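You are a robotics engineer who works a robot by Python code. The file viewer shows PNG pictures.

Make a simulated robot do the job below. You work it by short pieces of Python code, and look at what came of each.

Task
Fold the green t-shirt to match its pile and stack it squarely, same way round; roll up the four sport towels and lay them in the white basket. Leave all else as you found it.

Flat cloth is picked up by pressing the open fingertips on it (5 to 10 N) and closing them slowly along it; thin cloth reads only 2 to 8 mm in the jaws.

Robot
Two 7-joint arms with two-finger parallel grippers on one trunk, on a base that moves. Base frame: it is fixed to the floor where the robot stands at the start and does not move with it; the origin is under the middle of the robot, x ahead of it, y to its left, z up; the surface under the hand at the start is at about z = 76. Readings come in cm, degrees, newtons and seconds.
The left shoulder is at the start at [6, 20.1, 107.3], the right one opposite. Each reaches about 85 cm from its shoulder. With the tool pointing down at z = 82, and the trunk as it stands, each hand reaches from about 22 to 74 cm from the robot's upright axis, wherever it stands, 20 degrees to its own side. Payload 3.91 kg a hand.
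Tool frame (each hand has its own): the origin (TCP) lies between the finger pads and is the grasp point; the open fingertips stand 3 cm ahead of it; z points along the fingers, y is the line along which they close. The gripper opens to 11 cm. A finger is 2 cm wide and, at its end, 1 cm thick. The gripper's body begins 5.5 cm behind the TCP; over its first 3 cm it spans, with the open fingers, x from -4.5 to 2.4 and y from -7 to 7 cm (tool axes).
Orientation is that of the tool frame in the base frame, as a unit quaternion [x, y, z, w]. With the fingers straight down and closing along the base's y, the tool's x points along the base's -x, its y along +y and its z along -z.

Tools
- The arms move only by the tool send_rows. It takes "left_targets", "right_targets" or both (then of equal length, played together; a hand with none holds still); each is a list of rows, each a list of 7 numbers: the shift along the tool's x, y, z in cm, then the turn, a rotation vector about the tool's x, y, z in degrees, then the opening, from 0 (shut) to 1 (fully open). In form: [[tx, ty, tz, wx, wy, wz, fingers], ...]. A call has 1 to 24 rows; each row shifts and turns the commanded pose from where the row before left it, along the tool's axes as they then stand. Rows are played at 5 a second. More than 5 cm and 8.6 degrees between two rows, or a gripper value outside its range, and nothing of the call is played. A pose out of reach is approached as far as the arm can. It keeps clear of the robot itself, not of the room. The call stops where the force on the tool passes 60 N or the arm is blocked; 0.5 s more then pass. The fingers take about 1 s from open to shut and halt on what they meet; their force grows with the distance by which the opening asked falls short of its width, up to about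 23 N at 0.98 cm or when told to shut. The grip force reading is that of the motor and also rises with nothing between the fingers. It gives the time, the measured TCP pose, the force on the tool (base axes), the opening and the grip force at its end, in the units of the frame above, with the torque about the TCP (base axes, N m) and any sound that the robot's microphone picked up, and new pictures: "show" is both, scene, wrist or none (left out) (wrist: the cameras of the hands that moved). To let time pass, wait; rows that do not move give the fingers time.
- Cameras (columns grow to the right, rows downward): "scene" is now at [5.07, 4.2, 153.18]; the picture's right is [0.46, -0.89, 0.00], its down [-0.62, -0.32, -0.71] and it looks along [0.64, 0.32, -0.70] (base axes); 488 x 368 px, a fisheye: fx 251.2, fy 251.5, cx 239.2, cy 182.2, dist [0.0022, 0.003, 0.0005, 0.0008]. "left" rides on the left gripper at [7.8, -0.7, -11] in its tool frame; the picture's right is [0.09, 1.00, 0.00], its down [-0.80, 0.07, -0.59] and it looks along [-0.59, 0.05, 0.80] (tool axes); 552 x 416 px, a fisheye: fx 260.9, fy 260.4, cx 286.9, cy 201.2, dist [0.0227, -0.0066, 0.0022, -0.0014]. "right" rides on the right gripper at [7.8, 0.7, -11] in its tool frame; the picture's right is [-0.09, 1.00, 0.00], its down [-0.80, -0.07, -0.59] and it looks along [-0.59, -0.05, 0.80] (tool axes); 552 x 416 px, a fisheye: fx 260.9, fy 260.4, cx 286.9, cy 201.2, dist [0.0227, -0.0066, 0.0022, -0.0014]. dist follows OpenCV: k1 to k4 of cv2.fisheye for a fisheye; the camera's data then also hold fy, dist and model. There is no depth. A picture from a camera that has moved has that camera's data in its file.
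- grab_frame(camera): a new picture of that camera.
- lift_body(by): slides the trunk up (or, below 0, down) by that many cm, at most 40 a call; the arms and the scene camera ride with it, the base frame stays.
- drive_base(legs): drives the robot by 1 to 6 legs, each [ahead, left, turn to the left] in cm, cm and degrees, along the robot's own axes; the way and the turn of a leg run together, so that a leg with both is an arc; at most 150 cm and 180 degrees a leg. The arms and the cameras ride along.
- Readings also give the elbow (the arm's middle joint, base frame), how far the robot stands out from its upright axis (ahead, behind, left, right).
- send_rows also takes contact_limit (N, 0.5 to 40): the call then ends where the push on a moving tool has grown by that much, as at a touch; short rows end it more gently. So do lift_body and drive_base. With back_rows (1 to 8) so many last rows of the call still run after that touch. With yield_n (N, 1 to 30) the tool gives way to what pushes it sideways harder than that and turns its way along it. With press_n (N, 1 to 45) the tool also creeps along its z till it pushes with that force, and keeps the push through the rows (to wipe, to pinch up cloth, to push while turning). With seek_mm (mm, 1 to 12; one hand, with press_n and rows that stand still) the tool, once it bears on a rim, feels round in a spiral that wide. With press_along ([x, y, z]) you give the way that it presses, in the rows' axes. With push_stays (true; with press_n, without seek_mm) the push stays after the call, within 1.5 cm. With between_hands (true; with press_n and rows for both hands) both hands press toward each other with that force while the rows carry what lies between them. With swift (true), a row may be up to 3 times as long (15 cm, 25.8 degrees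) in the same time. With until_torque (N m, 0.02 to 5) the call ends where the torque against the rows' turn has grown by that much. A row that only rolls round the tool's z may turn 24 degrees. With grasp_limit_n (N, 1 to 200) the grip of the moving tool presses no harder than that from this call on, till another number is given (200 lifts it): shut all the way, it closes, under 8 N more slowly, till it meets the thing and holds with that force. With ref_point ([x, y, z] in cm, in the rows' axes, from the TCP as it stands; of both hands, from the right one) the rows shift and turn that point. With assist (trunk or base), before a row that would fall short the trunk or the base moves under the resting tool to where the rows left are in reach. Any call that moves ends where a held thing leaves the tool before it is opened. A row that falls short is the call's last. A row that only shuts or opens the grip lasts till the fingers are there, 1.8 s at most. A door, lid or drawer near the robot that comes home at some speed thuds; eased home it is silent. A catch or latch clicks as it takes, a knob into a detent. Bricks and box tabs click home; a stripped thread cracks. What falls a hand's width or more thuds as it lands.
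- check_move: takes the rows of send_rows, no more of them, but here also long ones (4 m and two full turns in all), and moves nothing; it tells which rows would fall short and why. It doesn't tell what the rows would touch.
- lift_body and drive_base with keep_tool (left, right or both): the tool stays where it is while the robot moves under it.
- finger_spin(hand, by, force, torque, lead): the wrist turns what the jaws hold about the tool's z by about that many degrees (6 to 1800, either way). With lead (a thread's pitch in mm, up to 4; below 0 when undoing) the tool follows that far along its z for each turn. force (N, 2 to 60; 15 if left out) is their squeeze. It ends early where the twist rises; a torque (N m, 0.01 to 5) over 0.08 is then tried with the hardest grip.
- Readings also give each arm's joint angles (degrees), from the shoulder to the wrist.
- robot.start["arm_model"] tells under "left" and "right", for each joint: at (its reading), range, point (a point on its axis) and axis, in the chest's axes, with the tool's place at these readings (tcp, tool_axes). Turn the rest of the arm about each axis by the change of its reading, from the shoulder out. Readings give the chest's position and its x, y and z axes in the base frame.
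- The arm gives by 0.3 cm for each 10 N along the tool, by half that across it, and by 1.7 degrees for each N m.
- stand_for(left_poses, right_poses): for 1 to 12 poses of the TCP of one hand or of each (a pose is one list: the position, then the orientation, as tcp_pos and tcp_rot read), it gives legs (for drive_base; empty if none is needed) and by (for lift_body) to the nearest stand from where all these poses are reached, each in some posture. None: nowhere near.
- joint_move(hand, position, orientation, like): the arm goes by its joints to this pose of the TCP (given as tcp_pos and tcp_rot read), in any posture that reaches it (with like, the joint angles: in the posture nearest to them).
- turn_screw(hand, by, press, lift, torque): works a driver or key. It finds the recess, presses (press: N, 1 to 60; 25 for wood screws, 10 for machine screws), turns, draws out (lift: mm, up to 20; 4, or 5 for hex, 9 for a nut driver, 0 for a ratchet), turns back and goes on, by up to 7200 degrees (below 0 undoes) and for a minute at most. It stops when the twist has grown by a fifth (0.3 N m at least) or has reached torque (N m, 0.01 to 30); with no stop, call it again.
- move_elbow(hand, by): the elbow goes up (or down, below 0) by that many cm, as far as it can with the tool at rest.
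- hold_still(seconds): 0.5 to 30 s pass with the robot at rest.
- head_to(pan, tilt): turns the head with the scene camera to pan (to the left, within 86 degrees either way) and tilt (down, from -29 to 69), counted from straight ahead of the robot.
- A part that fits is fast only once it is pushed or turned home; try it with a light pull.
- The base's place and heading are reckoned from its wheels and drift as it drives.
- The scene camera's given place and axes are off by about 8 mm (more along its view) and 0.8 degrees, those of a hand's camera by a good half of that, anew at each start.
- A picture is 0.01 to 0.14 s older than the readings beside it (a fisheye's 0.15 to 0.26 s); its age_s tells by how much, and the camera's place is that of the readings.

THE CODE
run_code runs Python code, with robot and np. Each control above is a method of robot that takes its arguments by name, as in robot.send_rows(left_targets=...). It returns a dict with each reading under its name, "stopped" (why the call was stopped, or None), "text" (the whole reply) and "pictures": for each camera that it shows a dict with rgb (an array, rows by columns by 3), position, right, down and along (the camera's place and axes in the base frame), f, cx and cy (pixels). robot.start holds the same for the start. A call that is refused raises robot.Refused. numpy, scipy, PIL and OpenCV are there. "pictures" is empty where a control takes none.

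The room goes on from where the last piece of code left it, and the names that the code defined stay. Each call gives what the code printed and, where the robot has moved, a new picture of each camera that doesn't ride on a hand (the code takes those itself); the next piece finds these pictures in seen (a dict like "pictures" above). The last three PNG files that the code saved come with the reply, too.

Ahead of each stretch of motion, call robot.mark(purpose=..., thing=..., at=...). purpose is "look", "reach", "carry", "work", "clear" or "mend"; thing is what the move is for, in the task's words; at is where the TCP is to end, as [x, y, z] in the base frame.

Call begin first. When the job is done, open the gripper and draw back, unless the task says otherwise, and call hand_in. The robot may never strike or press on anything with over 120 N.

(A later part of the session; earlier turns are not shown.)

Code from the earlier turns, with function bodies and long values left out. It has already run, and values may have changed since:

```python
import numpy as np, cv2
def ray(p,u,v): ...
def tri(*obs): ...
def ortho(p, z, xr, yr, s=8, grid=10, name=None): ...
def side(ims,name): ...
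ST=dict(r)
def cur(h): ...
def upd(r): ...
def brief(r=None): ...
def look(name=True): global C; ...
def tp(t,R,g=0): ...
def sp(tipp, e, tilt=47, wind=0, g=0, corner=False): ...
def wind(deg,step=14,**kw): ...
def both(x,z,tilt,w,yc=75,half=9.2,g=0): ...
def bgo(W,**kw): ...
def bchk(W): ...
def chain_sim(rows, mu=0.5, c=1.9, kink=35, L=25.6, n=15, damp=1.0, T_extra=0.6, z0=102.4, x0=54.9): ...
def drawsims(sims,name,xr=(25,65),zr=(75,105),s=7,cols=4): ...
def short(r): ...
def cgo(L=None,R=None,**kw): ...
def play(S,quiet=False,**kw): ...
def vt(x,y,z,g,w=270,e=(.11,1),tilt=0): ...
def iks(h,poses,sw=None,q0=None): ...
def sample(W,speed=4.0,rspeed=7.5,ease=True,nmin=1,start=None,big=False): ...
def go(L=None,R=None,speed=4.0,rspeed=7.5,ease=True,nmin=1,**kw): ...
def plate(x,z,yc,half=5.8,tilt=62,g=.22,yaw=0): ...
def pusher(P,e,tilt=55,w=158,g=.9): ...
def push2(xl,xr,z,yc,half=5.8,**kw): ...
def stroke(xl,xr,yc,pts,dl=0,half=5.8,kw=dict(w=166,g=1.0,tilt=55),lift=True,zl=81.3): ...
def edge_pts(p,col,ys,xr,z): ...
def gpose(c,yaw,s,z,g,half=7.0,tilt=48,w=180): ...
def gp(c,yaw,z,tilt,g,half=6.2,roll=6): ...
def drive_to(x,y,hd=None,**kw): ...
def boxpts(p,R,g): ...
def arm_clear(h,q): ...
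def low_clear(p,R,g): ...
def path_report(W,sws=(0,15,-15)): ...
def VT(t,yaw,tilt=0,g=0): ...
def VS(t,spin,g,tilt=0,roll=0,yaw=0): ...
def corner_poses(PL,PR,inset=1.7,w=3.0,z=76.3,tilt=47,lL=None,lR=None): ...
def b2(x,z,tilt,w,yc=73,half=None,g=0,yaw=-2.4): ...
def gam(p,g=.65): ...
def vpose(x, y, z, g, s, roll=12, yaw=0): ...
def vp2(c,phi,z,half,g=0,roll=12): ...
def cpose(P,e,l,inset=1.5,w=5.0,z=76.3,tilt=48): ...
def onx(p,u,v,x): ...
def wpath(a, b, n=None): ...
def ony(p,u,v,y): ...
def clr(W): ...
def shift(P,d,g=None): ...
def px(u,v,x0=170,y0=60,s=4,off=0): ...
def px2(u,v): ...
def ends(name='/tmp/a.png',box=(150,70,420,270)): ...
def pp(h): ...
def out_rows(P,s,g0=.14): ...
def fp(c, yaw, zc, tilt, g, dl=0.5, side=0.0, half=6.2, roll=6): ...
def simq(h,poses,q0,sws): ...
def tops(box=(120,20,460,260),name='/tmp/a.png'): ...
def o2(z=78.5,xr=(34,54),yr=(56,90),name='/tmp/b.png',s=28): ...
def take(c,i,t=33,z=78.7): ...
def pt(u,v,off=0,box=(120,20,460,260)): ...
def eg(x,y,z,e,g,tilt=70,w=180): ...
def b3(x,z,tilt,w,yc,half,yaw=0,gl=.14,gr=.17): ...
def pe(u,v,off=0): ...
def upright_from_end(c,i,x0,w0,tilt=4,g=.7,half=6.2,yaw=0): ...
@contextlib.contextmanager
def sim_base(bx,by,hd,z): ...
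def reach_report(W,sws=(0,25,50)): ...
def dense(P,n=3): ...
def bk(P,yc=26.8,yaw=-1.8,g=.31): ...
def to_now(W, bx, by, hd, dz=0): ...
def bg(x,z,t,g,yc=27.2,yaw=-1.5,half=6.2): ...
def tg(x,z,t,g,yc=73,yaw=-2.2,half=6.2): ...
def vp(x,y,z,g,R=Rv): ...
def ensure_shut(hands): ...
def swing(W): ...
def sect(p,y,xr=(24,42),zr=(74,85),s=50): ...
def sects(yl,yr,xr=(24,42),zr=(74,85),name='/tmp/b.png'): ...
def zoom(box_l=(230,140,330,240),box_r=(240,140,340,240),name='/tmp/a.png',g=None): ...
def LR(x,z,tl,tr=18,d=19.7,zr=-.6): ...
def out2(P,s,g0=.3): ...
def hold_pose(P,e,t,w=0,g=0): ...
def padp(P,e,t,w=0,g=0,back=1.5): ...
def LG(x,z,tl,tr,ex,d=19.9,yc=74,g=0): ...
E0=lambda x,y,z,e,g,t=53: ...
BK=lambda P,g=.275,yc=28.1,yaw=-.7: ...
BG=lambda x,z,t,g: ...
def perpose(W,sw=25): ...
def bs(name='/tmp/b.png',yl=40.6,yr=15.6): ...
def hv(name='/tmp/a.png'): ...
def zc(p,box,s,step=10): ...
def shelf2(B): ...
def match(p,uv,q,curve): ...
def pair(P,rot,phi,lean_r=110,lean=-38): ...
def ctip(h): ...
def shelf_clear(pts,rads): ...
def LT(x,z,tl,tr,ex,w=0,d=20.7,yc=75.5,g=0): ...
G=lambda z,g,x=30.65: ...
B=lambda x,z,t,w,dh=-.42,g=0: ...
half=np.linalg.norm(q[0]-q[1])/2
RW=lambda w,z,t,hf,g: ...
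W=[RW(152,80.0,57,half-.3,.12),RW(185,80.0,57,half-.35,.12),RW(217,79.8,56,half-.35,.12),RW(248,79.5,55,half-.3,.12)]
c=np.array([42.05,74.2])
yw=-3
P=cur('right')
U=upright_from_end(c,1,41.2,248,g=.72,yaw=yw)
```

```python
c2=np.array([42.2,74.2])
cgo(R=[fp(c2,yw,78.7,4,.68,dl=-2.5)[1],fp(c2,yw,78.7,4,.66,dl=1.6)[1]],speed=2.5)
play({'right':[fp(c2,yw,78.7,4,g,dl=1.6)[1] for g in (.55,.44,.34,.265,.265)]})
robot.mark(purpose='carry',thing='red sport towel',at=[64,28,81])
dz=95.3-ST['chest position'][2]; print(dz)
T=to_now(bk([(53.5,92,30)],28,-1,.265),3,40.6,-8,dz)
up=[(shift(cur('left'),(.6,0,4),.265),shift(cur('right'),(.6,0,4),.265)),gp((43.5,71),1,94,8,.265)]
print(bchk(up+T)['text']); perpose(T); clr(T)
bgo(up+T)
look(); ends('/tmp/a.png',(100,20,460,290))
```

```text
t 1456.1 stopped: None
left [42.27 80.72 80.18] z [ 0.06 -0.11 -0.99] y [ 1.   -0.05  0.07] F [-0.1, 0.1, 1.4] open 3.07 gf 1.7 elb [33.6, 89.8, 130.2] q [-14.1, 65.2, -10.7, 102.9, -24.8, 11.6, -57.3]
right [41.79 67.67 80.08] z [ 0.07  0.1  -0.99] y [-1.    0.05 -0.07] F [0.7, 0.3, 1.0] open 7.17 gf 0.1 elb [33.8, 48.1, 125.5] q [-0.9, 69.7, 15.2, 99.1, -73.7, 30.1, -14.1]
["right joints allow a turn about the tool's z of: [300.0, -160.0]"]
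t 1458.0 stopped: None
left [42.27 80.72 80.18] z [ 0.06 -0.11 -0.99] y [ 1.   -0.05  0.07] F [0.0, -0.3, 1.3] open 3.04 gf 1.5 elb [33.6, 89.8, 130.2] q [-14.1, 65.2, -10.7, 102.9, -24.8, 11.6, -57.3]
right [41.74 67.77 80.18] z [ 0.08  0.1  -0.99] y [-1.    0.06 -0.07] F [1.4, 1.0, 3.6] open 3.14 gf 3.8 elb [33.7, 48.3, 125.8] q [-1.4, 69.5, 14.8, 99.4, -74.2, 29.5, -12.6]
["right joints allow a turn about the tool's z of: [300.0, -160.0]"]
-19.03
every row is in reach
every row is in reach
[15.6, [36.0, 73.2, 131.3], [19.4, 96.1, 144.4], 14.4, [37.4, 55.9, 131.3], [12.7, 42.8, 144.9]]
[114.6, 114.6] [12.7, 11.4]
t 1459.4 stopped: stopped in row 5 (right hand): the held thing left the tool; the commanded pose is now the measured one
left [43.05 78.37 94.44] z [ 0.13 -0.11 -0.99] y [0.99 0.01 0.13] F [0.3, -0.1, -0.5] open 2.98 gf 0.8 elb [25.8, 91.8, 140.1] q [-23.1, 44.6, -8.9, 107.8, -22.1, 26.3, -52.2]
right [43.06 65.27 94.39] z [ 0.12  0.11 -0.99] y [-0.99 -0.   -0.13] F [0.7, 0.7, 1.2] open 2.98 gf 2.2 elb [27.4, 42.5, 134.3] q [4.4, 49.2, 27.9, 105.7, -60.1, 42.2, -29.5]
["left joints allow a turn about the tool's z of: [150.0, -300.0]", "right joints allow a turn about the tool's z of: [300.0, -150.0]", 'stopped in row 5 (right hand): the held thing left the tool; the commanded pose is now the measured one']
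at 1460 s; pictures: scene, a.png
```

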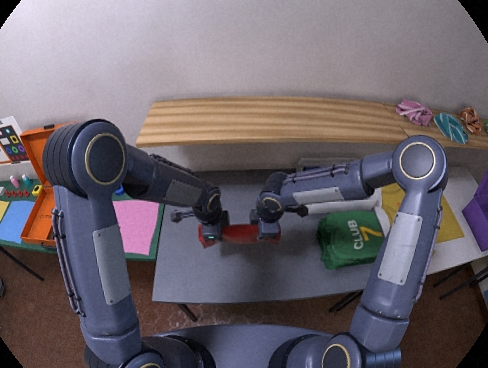

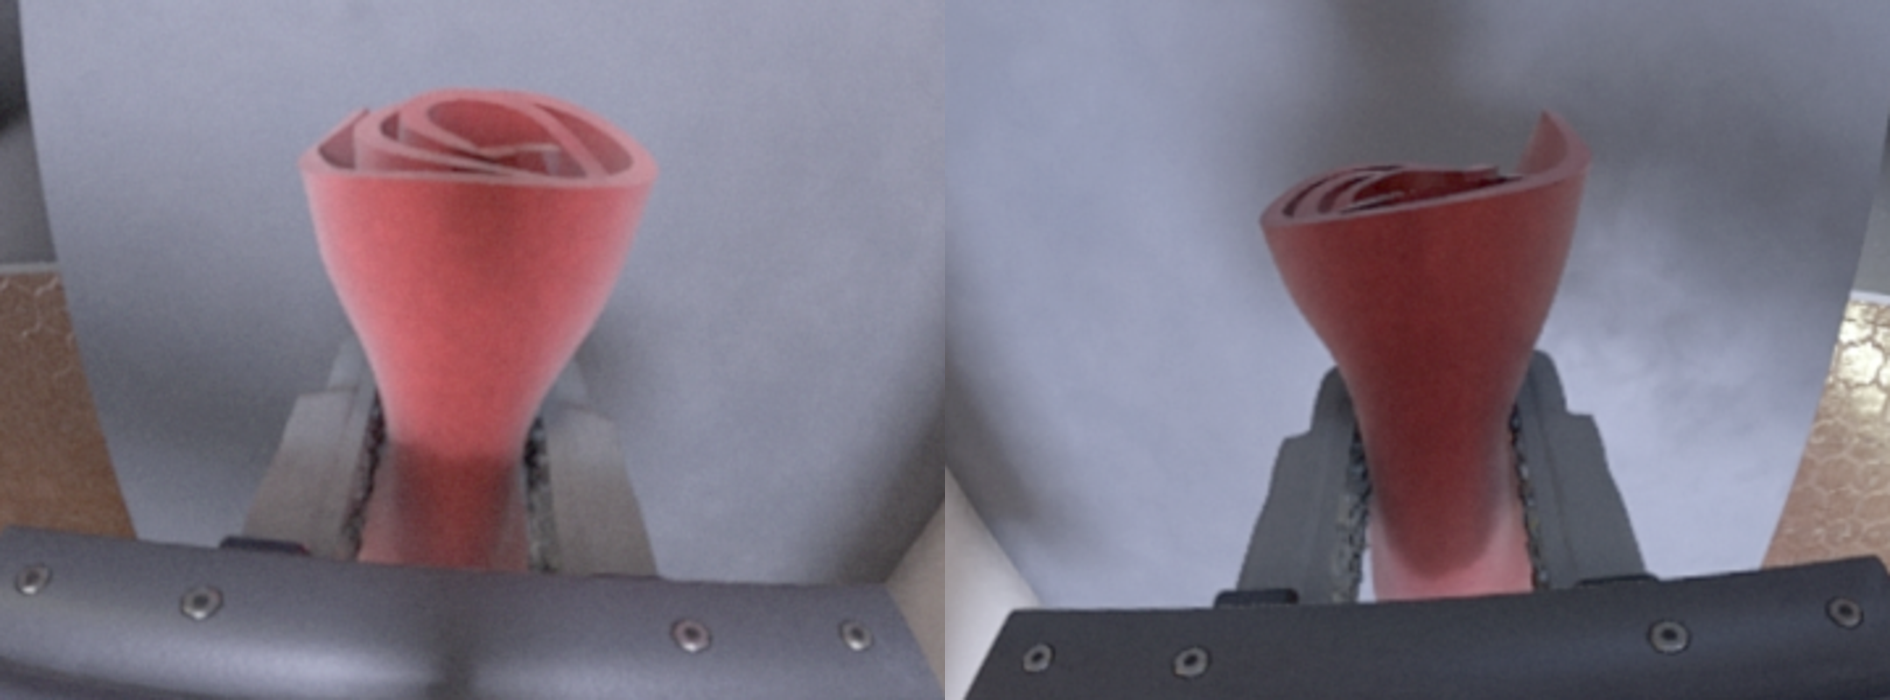

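```python
r=bgo(T)
look(); ends('/tmp/c.png',(100,20,460,290))
assert not r['stopped']
drive_to(4.4,40.4,-8)
r=upd(robot.lift_body(by=float(95.3-ST['chest position'][2]))); brief(r)
look()
side([ortho(gam(C['left']),83.5,(54,90),(6,48),22,2),ortho(gam(C['right']),83.5,(54,90),(6,48),22,2)],'/tmp/a.png'); hv('/tmp/b.png')
```

```text
t 1462.4 stopped: None
left [ 46.27  71.83 113.57] z [ 0.5  -0.06 -0.86] y [0.86 0.06 0.5 ] F [0.8, 0.6, 0.0] open 2.98 gf 1.1 elb [14.5, 90.4, 146.3] q [-51.2, 30.0, -20.6, 101.3, -33.7, 37.8, -30.8]
right [ 47.28  58.93 113.68] z [ 0.48  0.14 -0.86] y [-0.87 -0.07 -0.5 ] F [0.6, 0.8, 1.3] open 2.94 gf 1.8 elb [13.8, 38.6, 142.6] q [15.1, 21.8, 39.2, 106.4, -50.1, 41.3, -50.3]
["left joints allow a turn about the tool's z of: [160.0, -280.0]", "right joints allow a turn about the tool's z of: [310.0, -130.0]"]
base [3.04, 40.73, -7.8] None 1464.9
t 1468.3 stopped: None
left [52.08 34.6  94.77] z [ 0.49 -0.11 -0.86] y [ 0.87 -0.02  0.5 ] F [1.0, 0.3, -0.1] open 2.98 gf 1.0 elb [22.2, 56.11, 127.4] q [-51.2, 29.9, -20.6, 101.3, -33.6, 37.9, -30.9]
right [51.86 21.75 94.84] z [ 0.5   0.1  -0.86] y [-0.87  0.01 -0.5 ] F [0.8, 1.0, 1.5] open 2.94 gf 2.1 elb [16.7, 4.6, 123.7] q [15.0, 21.8, 39.3, 106.4, -50.2, 41.4, -50.1]
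at 1469 s; pictures: scene, c.png, a.png, b.png
```

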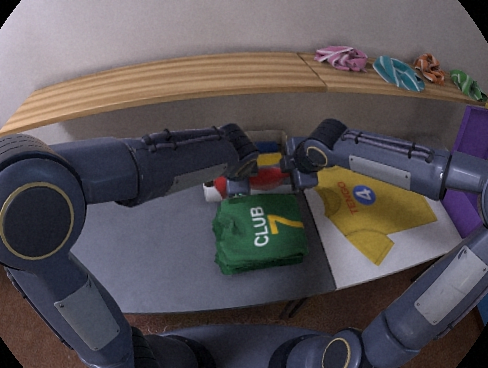

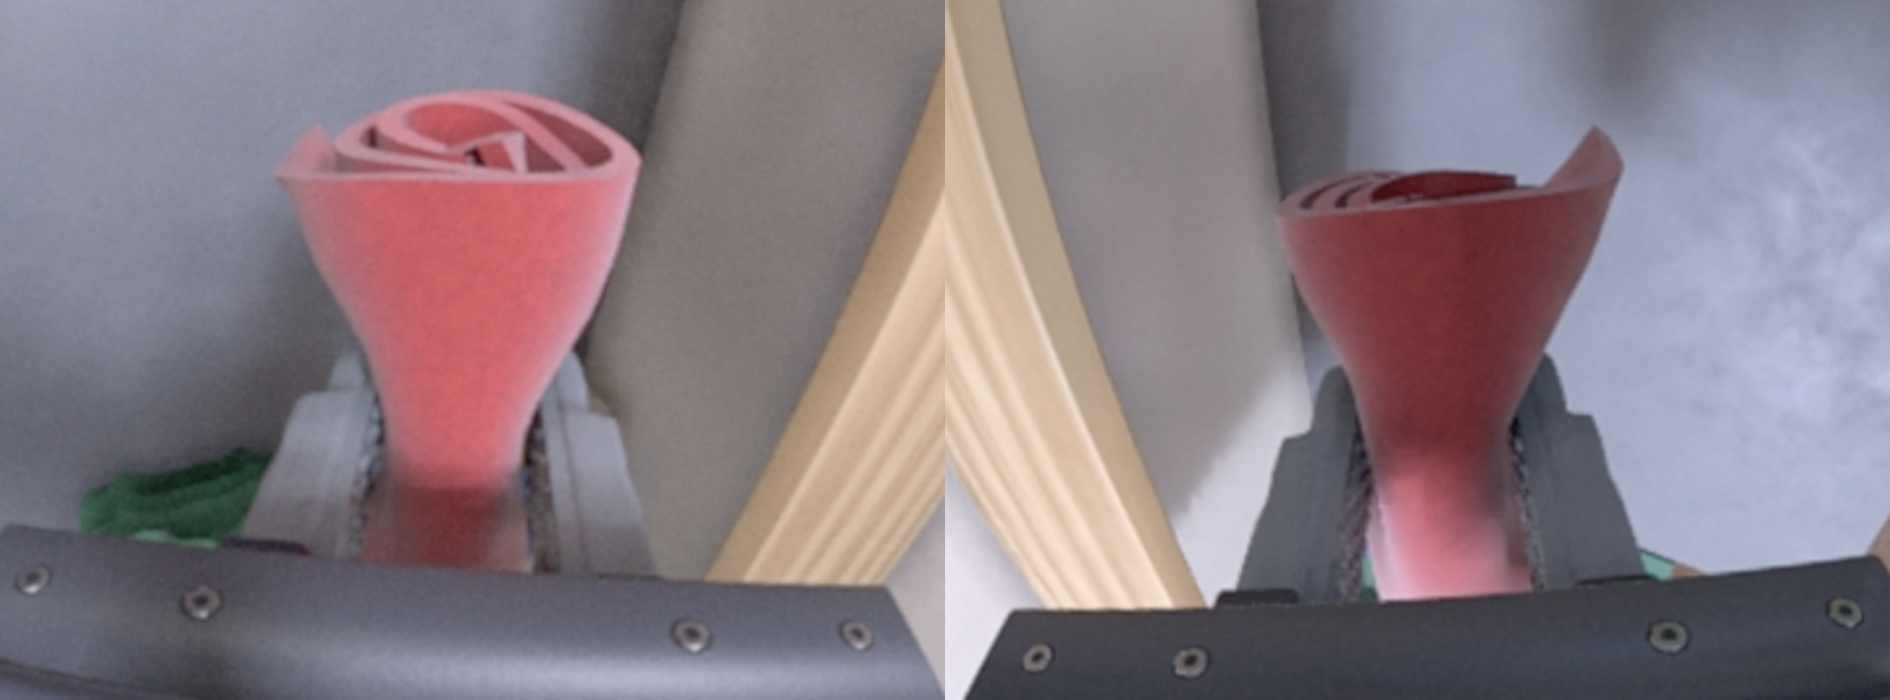

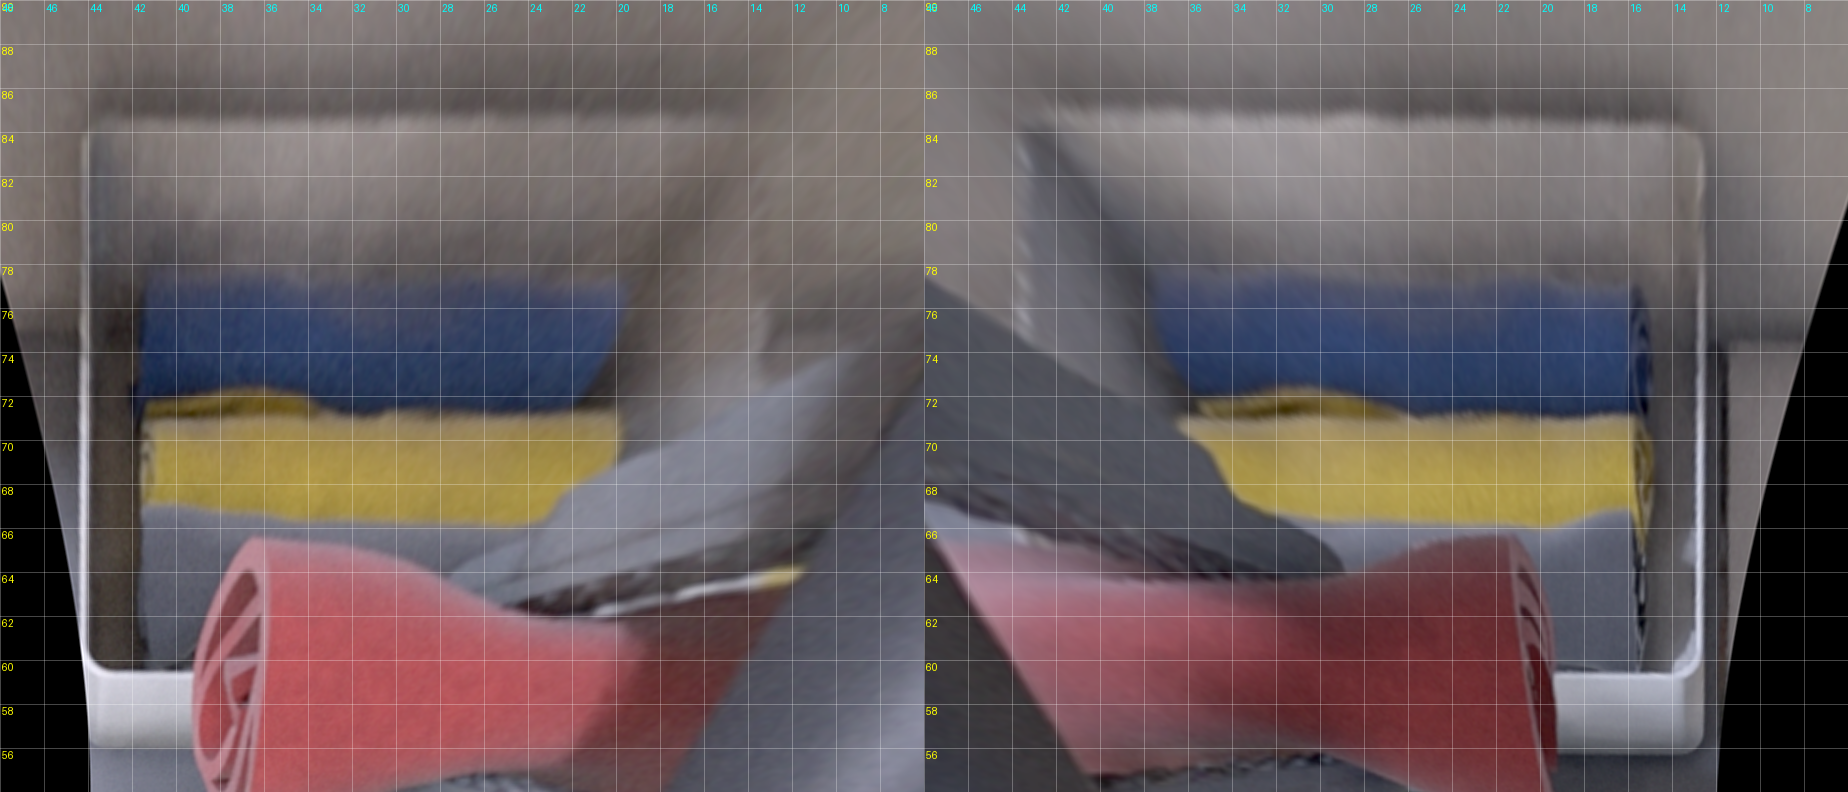

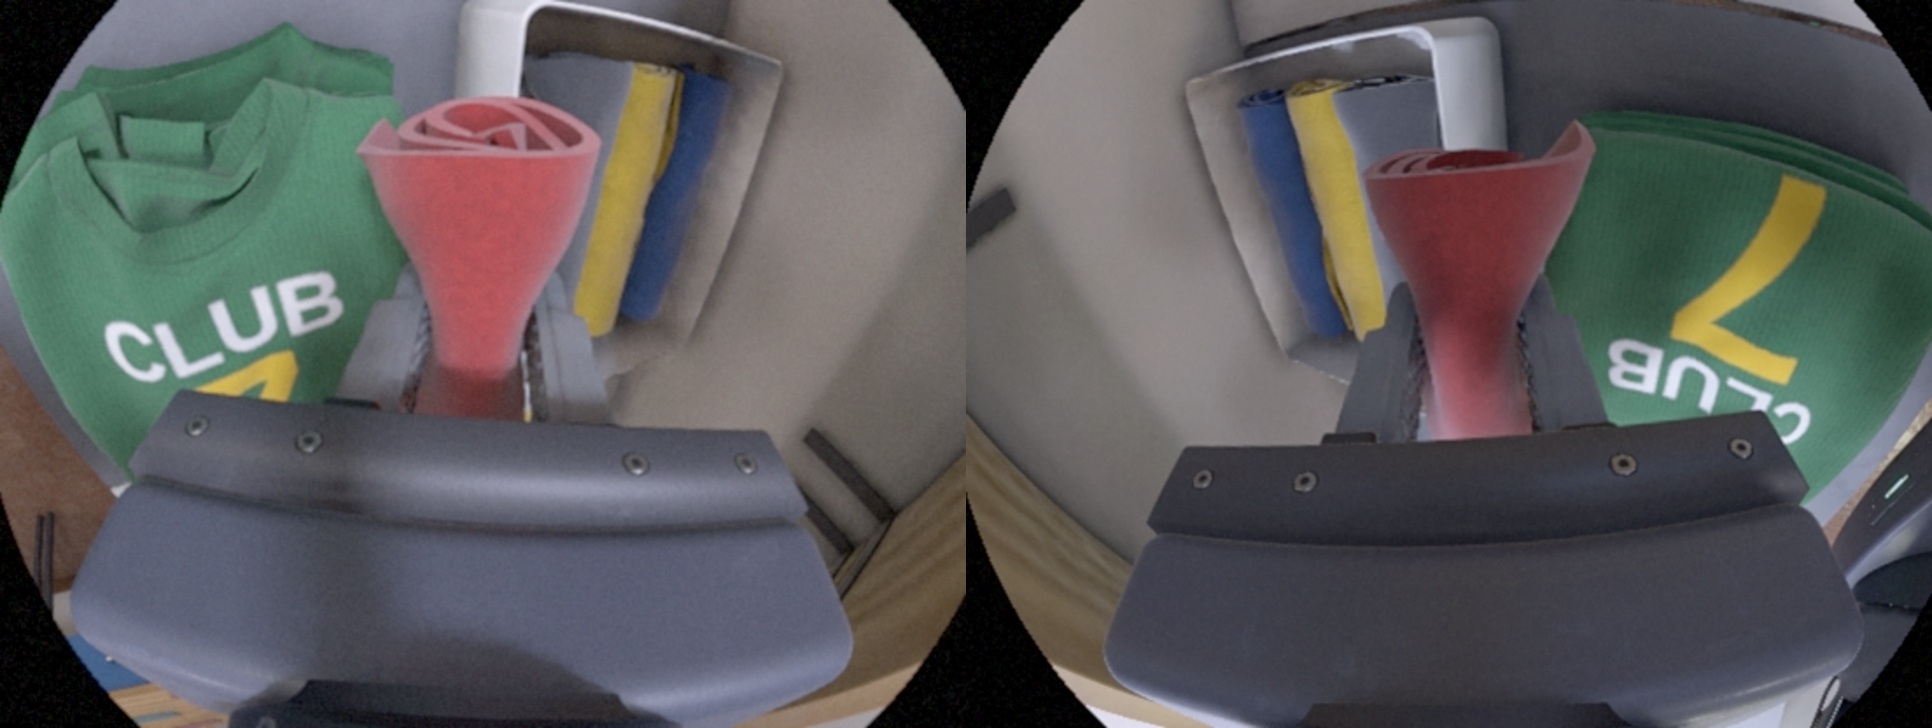

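```python
def shelf_clear(pts,rads):
    pts=np.array(pts); e=59.6+.015*pts[:,1]; dx=np.maximum(e-pts[:,0],0); dz=np.maximum(np.maximum(111.3-pts[:,2],pts[:,2]-114.2),0)
    return (np.sqrt(dx**2+dz**2)-rads).min()
BK=lambda P,g=.265,yc=28.2,yaw=-.6: bk(P,yc,yaw,g)
BG=lambda x,z,t,g: bg(x,z,t,g,28.2,-.6)
W=BK([(57.8,91,32),(62.9,88.4,29),(64.8,84.6,21)])
perpose(W); print([[low_clear(*w[i]) for i in (0,1)] for w in W])
robot.mark(purpose='carry',thing='red sport towel',at=[64,28.2,81.5])
r=bgo(W,speed=2.2)
look(); hv(); bs('/tmp/b.png',40.9,15.9)
```

```text
[8.5, [45.5, 37.0, 110.8], [29.6, 60.2, 124.3], 8.4, [45.3, 19.7, 110.8], [19.5, 9.2, 124.8]]
[4.4, [51.7, 37.0, 108.8], [33.1, 58.4, 121.8], 4.4, [51.5, 19.7, 108.8], [24.9, 10.2, 122.1]]
[1.9, [56.5, 36.9, 106.4], [36.1, 56.9, 119.0], 1.8, [56.3, 19.6, 106.4], [29.1, 11.2, 119.1]]
[[(np.float64(8.9), np.float64(18.1), np.float64(59.5)), (np.float64(8.9), np.float64(17.0), np.float64(59.3))], [(np.float64(6.9), np.float64(11.5), np.float64(65.1)), (np.float64(6.9), np.float64(11.5), np.float64(64.9))], [(99, np.float64(7.6), np.float64(68.5)), (np.float64(7.9), np.float64(7.6), np.float64(68.3))]]
t 1471.3 stopped: None
left [63.87 34.7  87.28] z [ 0.36 -0.11 -0.93] y [ 0.93 -0.01  0.36] F [0.7, 0.1, -0.3] open 2.98 gf 0.6 elb [33.7, 53.3, 120.5] q [-28.2, 48.6, -9.5, 76.5, -23.3, 42.9, -49.5]
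right [63.79 21.63 87.31] z [ 0.36  0.1  -0.93] y [-0.93  0.   -0.36] F [0.7, 0.8, 1.4] open 2.94 gf 1.7 elb [29.8, 5.5, 115.3] q [8.3, 48.3, 33.7, 77.1, -52.0, 52.3, -59.8]
["left joints allow a turn about the tool's z of: [140.0, -270.0]", "right joints allow a turn about the tool's z of: [290.0, -120.0]"]
at 1471 s; pictures: scene, a.png, b.png
```

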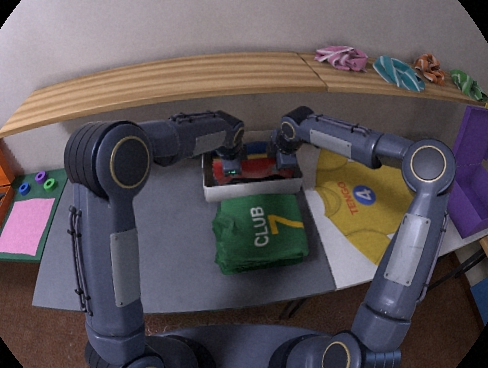

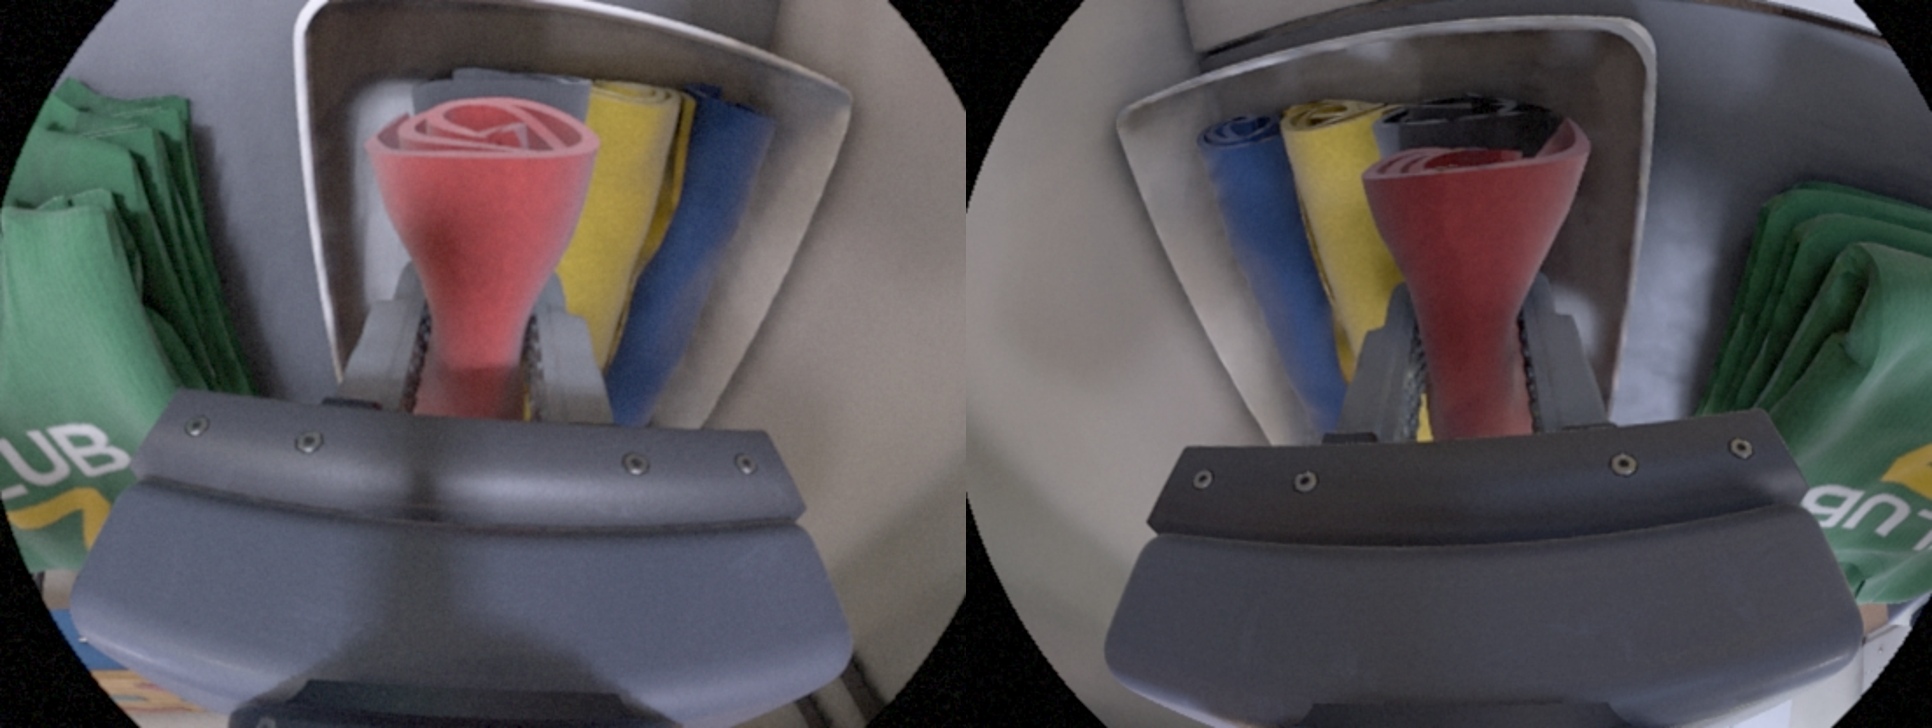

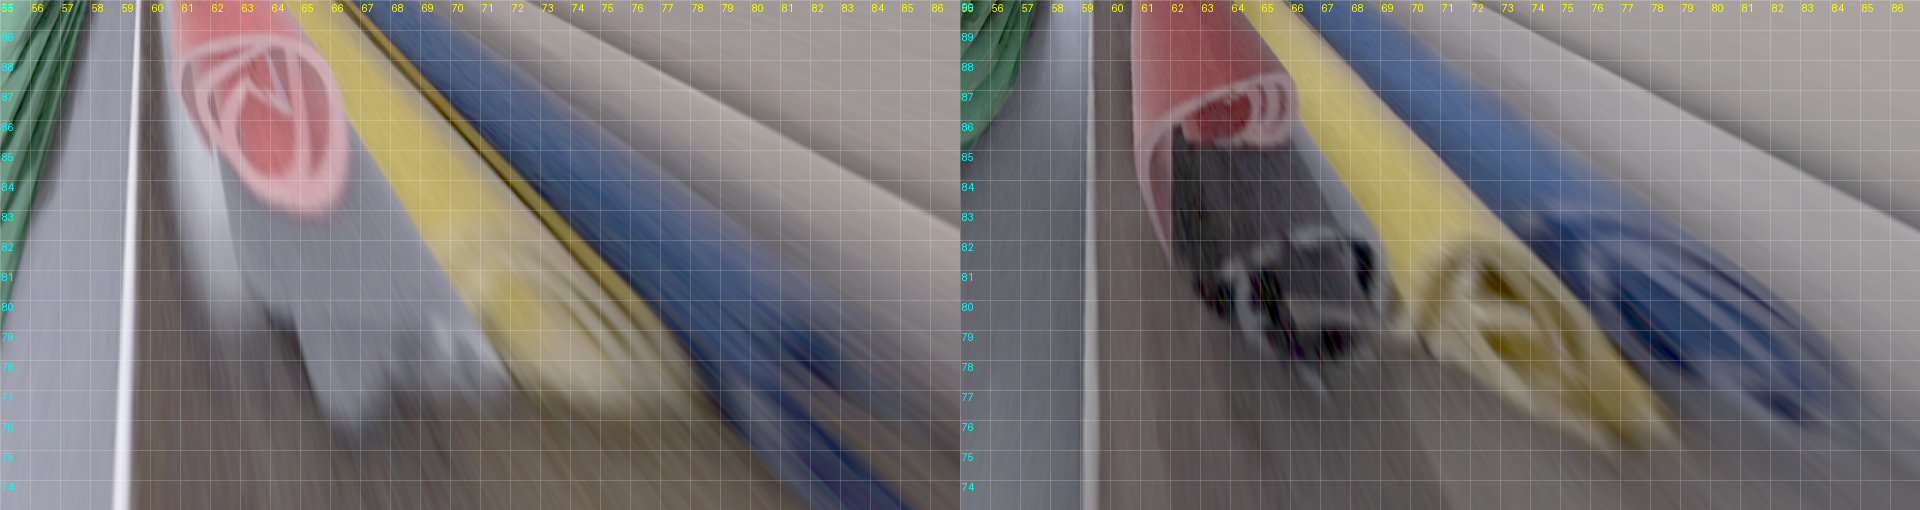

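```python
W=BK([(63.9,83,17),(63.3,81.4,9),(63.4,80.3,4),(64.6,79.3,3),(65.9,78.8,4)])
perpose(W); perpose(W,0)
# measure the fingers' outer profile from the hand camera: outer edge of the rear finger in the tool frame
p,R,g=cur('left'); cam=C['left']
def tool_pt(u,v,xt=1.0):
    d=R.inv().apply(ray(cam,u,v)); o=R.inv().apply(np.array(cam['position'])-p); s=(xt-o[0])/d[0]; return np.round(o+s*d,2)
for uv in [(405,272),(396,299),(372,301),(352,345),(338,392)]: print(tool_pt(uv[0]/1.75,uv[1]/1.75))
print(tri((C['left'],330/1.75,300/1.75),(C['scene'],0,0))[0] if False else '')
side([ortho(gam(C['left']),83.5,(54,74),(6,48),22,1),ortho(gam(C['right']),83.5,(54,74),(6,48),22,1)],'/tmp/a.png')
```

```text
[2.4, [57.2, 36.9, 105.4], [36.8, 56.6, 118.3], 2.4, [57.0, 19.6, 105.4], [29.9, 11.3, 118.4]]
[1.8, [59.7, 36.9, 104.5], [38.1, 55.8, 116.6], 2.1, [59.6, 19.6, 104.5], [31.8, 11.9, 116.5]]
[1.6, [61.9, 36.9, 103.6], [39.3, 55.1, 115.0], 2.0, [61.7, 19.6, 103.6], [33.4, 12.6, 114.8]]
[1.9, [63.5, 36.9, 102.6], [40.2, 54.6, 113.5], 2.4, [63.3, 19.5, 102.6], [34.6, 13.1, 113.1]]
[2.0, [64.4, 36.9, 102.1], [40.7, 54.2, 112.7], 2.7, [64.2, 19.6, 102.1], [35.3, 13.4, 112.2]]
[2.5, [57.2, 36.9, 105.4], [32.7, 49.3, 120.2], 2.4, [57.0, 19.6, 105.4], [29.6, 19.7, 120.2]]
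[1.9, [59.7, 36.9, 104.5], [34.5, 49.0, 118.3], 2.0, [59.6, 19.6, 104.5], [31.5, 19.7, 118.2]]
[1.7, [61.9, 36.9, 103.6], [36.1, 48.7, 116.6], 1.8, [61.7, 19.6, 103.6], [33.2, 19.7, 116.3]]
[1.9, [63.5, 36.9, 102.6], [37.3, 48.5, 115.0], 2.2, [63.3, 19.5, 102.6], [34.5, 19.7, 114.6]]
[2.1, [64.4, 36.9, 102.1], [38.0, 48.4, 114.1], 2.4, [64.2, 19.6, 102.1], [35.2, 19.7, 113.5]]
[ 1.   -2.81  2.19]
[ 1.   -2.77  0.42]
[ 1.   -3.45  0.21]
[ 1.   -3.47 -2.  ]
[ 1.   -3.35 -3.78]
at 1471 s; pictures: a.png
```

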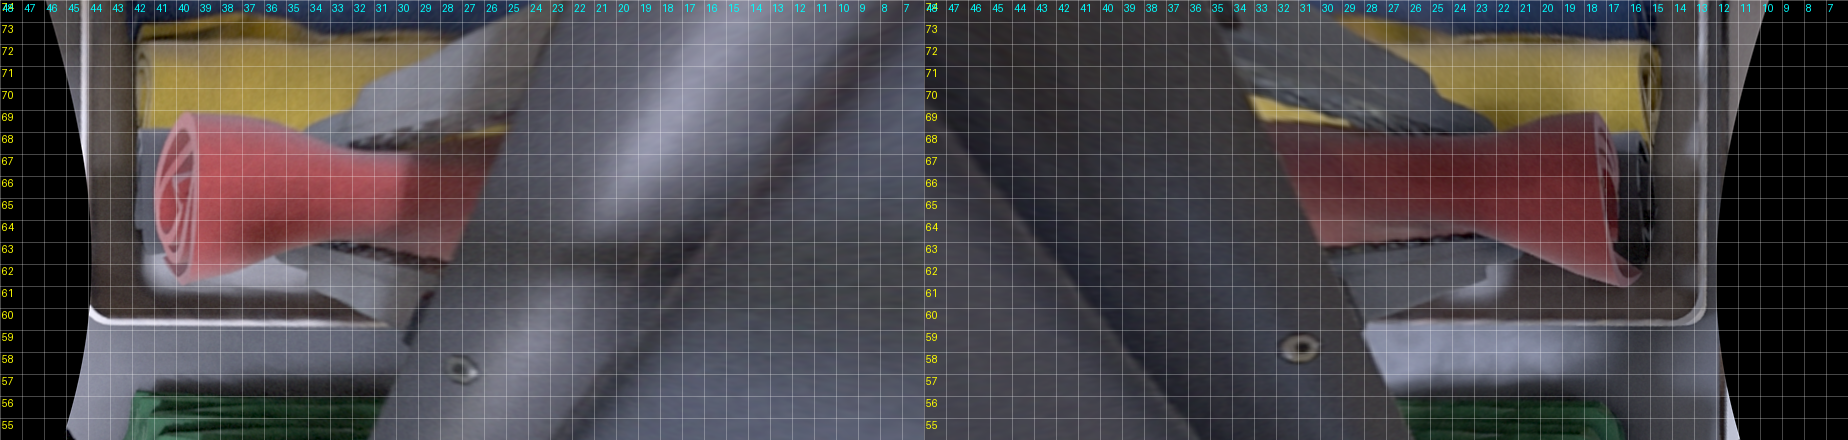

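```python
W=BK([(63.9,83,17),(63.5,81.3,10),(63.6,80.2,5),(64.6,79.3,4),(65.8,78.9,5)])
r=bgo(W,speed=0.9,rspeed=4,contact_limit=12)
look(); hv(); bs('/tmp/b.png',40.9,15.9)
```

```text
t 1475.1 stopped: None
left [65.62 34.74 81.98] z [ 0.08 -0.11 -0.99] y [ 1.   -0.01  0.09] F [-0.6, -0.6, 2.9] open 2.21 gf 5.2 elb [39.3, 52.8, 114.0] q [-18.5, 61.0, -2.5, 57.9, -15.1, 60.7, -59.2]
right [65.43 21.72 82.03] z [ 0.08  0.11 -0.99] y [-1.    0.01 -0.08] F [-0.7, 0.1, 4.2] open 2.91 gf 0.9 elb [35.2, 8.4, 109.1] q [4.5, 62.7, 32.4, 55.9, -45.3, 71.1, -69.1]
["left joints allow a turn about the tool's z of: [130.0, -260.0]", "right joints allow a turn about the tool's z of: [280.0, -110.0]"]
at 1476 s; pictures: scene, a.png, b.png
```

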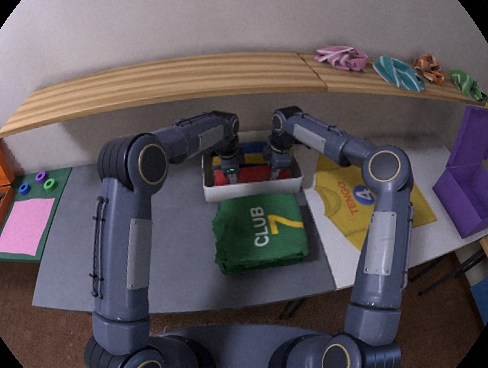

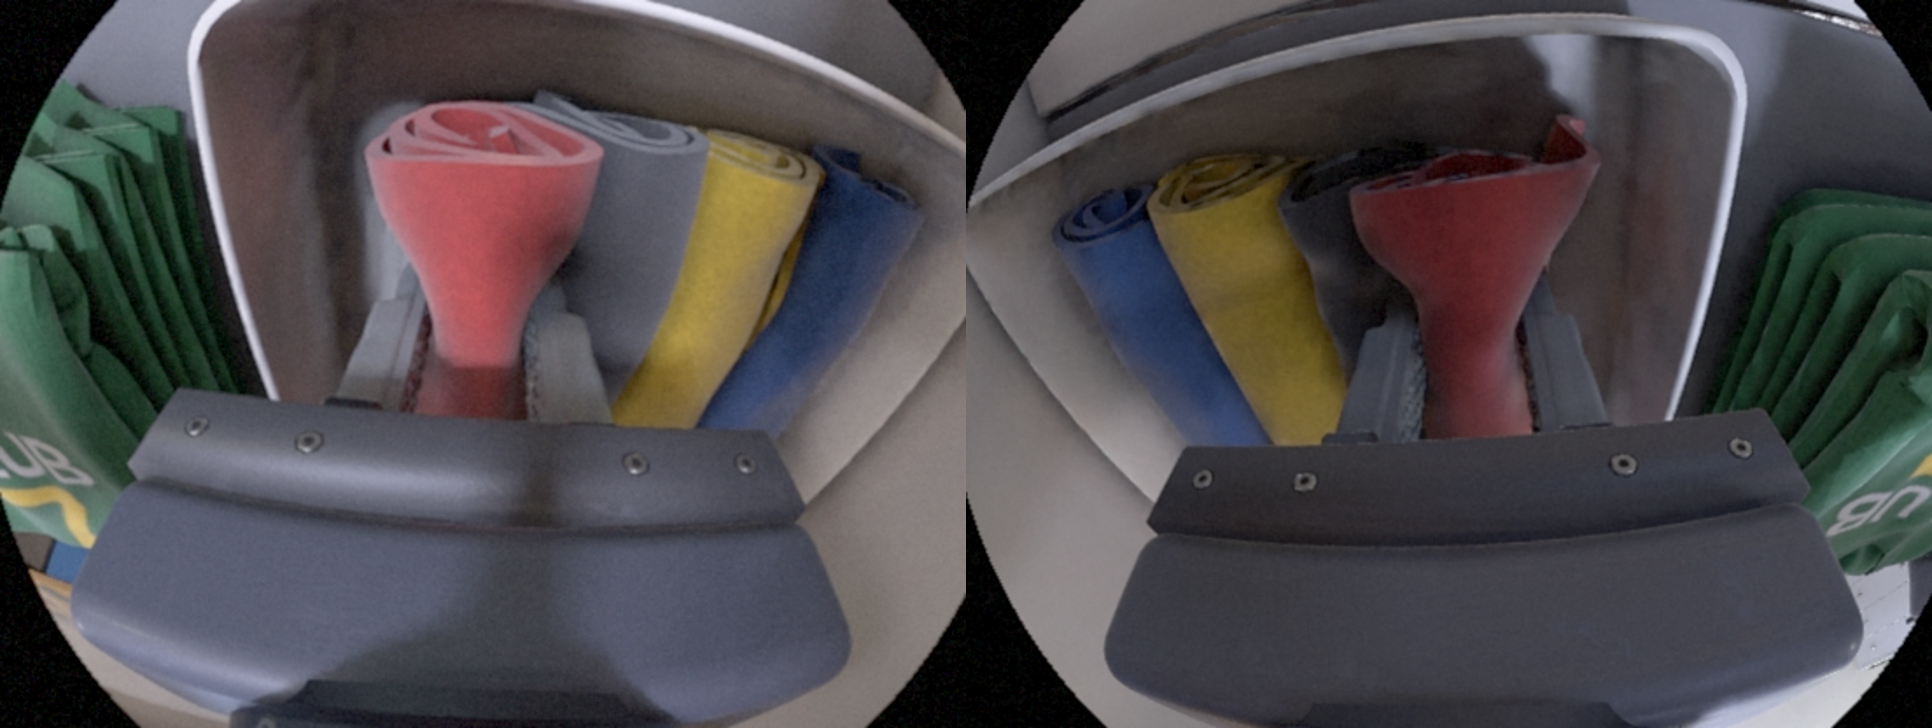

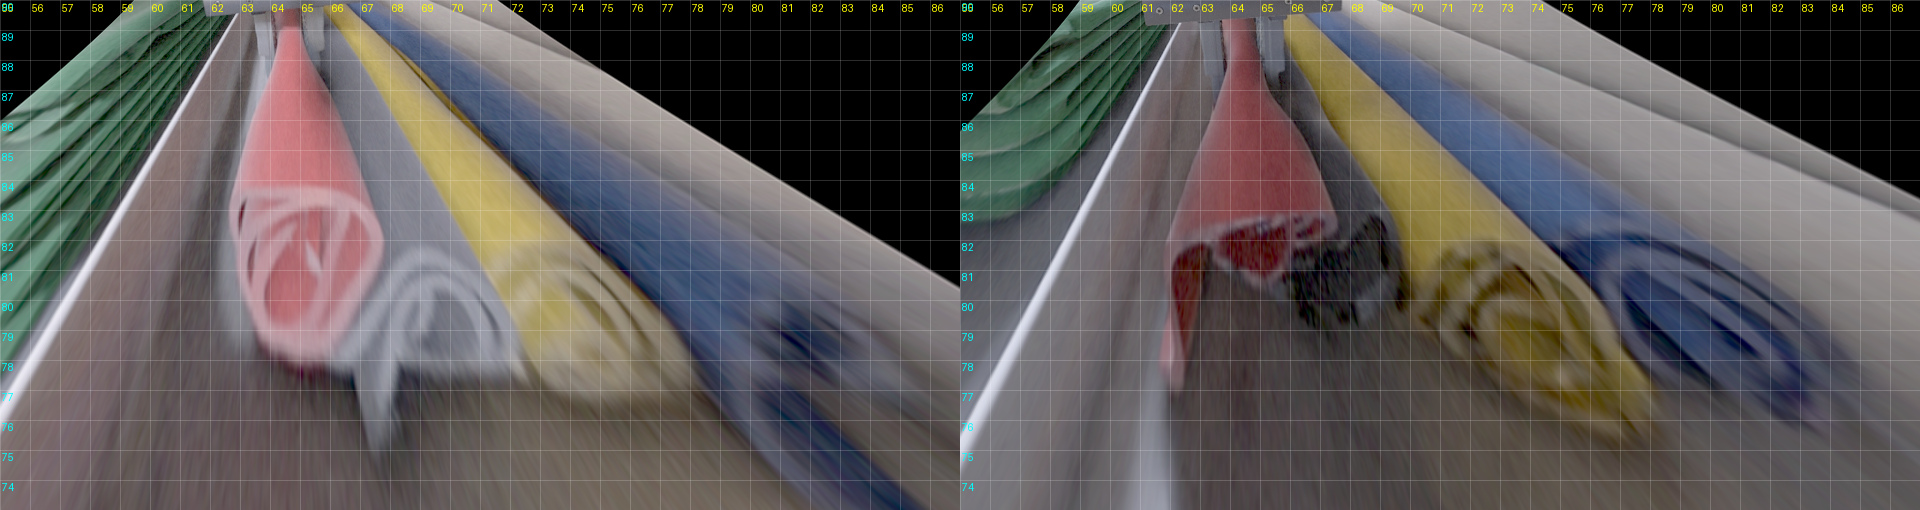

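```python
W=BK([(65.3,79.7,5),(64.1,79.2,4),(63.5,78.3,2),(63.5,77.7,2)])
perpose(W)
r=bgo(W,speed=0.7,rspeed=4,contact_limit=10)
look(); hv(); bs('/tmp/b.png',40.9,15.9)
```

```text
[1.7, [63.4, 36.9, 103.0], [40.1, 54.6, 113.7], 2.2, [63.2, 19.6, 103.0], [34.5, 13.1, 113.3]]
[2.2, [62.6, 36.9, 102.5], [39.8, 54.8, 114.1], 2.8, [62.4, 19.6, 102.5], [34.1, 12.8, 113.8]]
[2.7, [62.8, 36.9, 101.7], [40.2, 54.7, 113.6], 3.3, [62.6, 19.5, 101.7], [34.4, 12.8, 113.3]]
[3.1, [62.8, 36.9, 101.1], [40.3, 54.7, 113.4], 3.8, [62.6, 19.5, 101.1], [34.6, 12.8, 113.0]]
t 1477.6 stopped: None
left [63.37 34.76 80.76] z [ 0.03 -0.11 -0.99] y [ 1.   -0.02  0.04] F [-0.1, -0.7, 2.2] open 2.94 gf 1.5 elb [39.1, 53.0, 114.3] q [-18.7, 60.1, -2.1, 62.1, -14.7, 60.2, -58.6]
right [63.31 21.69 80.71] z [ 0.04  0.1  -0.99] y [-1.    0.01 -0.04] F [0.3, 0.4, 6.3] open 2.91 gf 1.0 elb [34.7, 7.4, 109.2] q [6.3, 61.7, 33.3, 61.0, -46.3, 70.6, -66.7]
["left joints allow a turn about the tool's z of: [130.0, -260.0]", "right joints allow a turn about the tool's z of: [280.0, -110.0]"]
at 1478 s; pictures: scene, a.png, b.png
```

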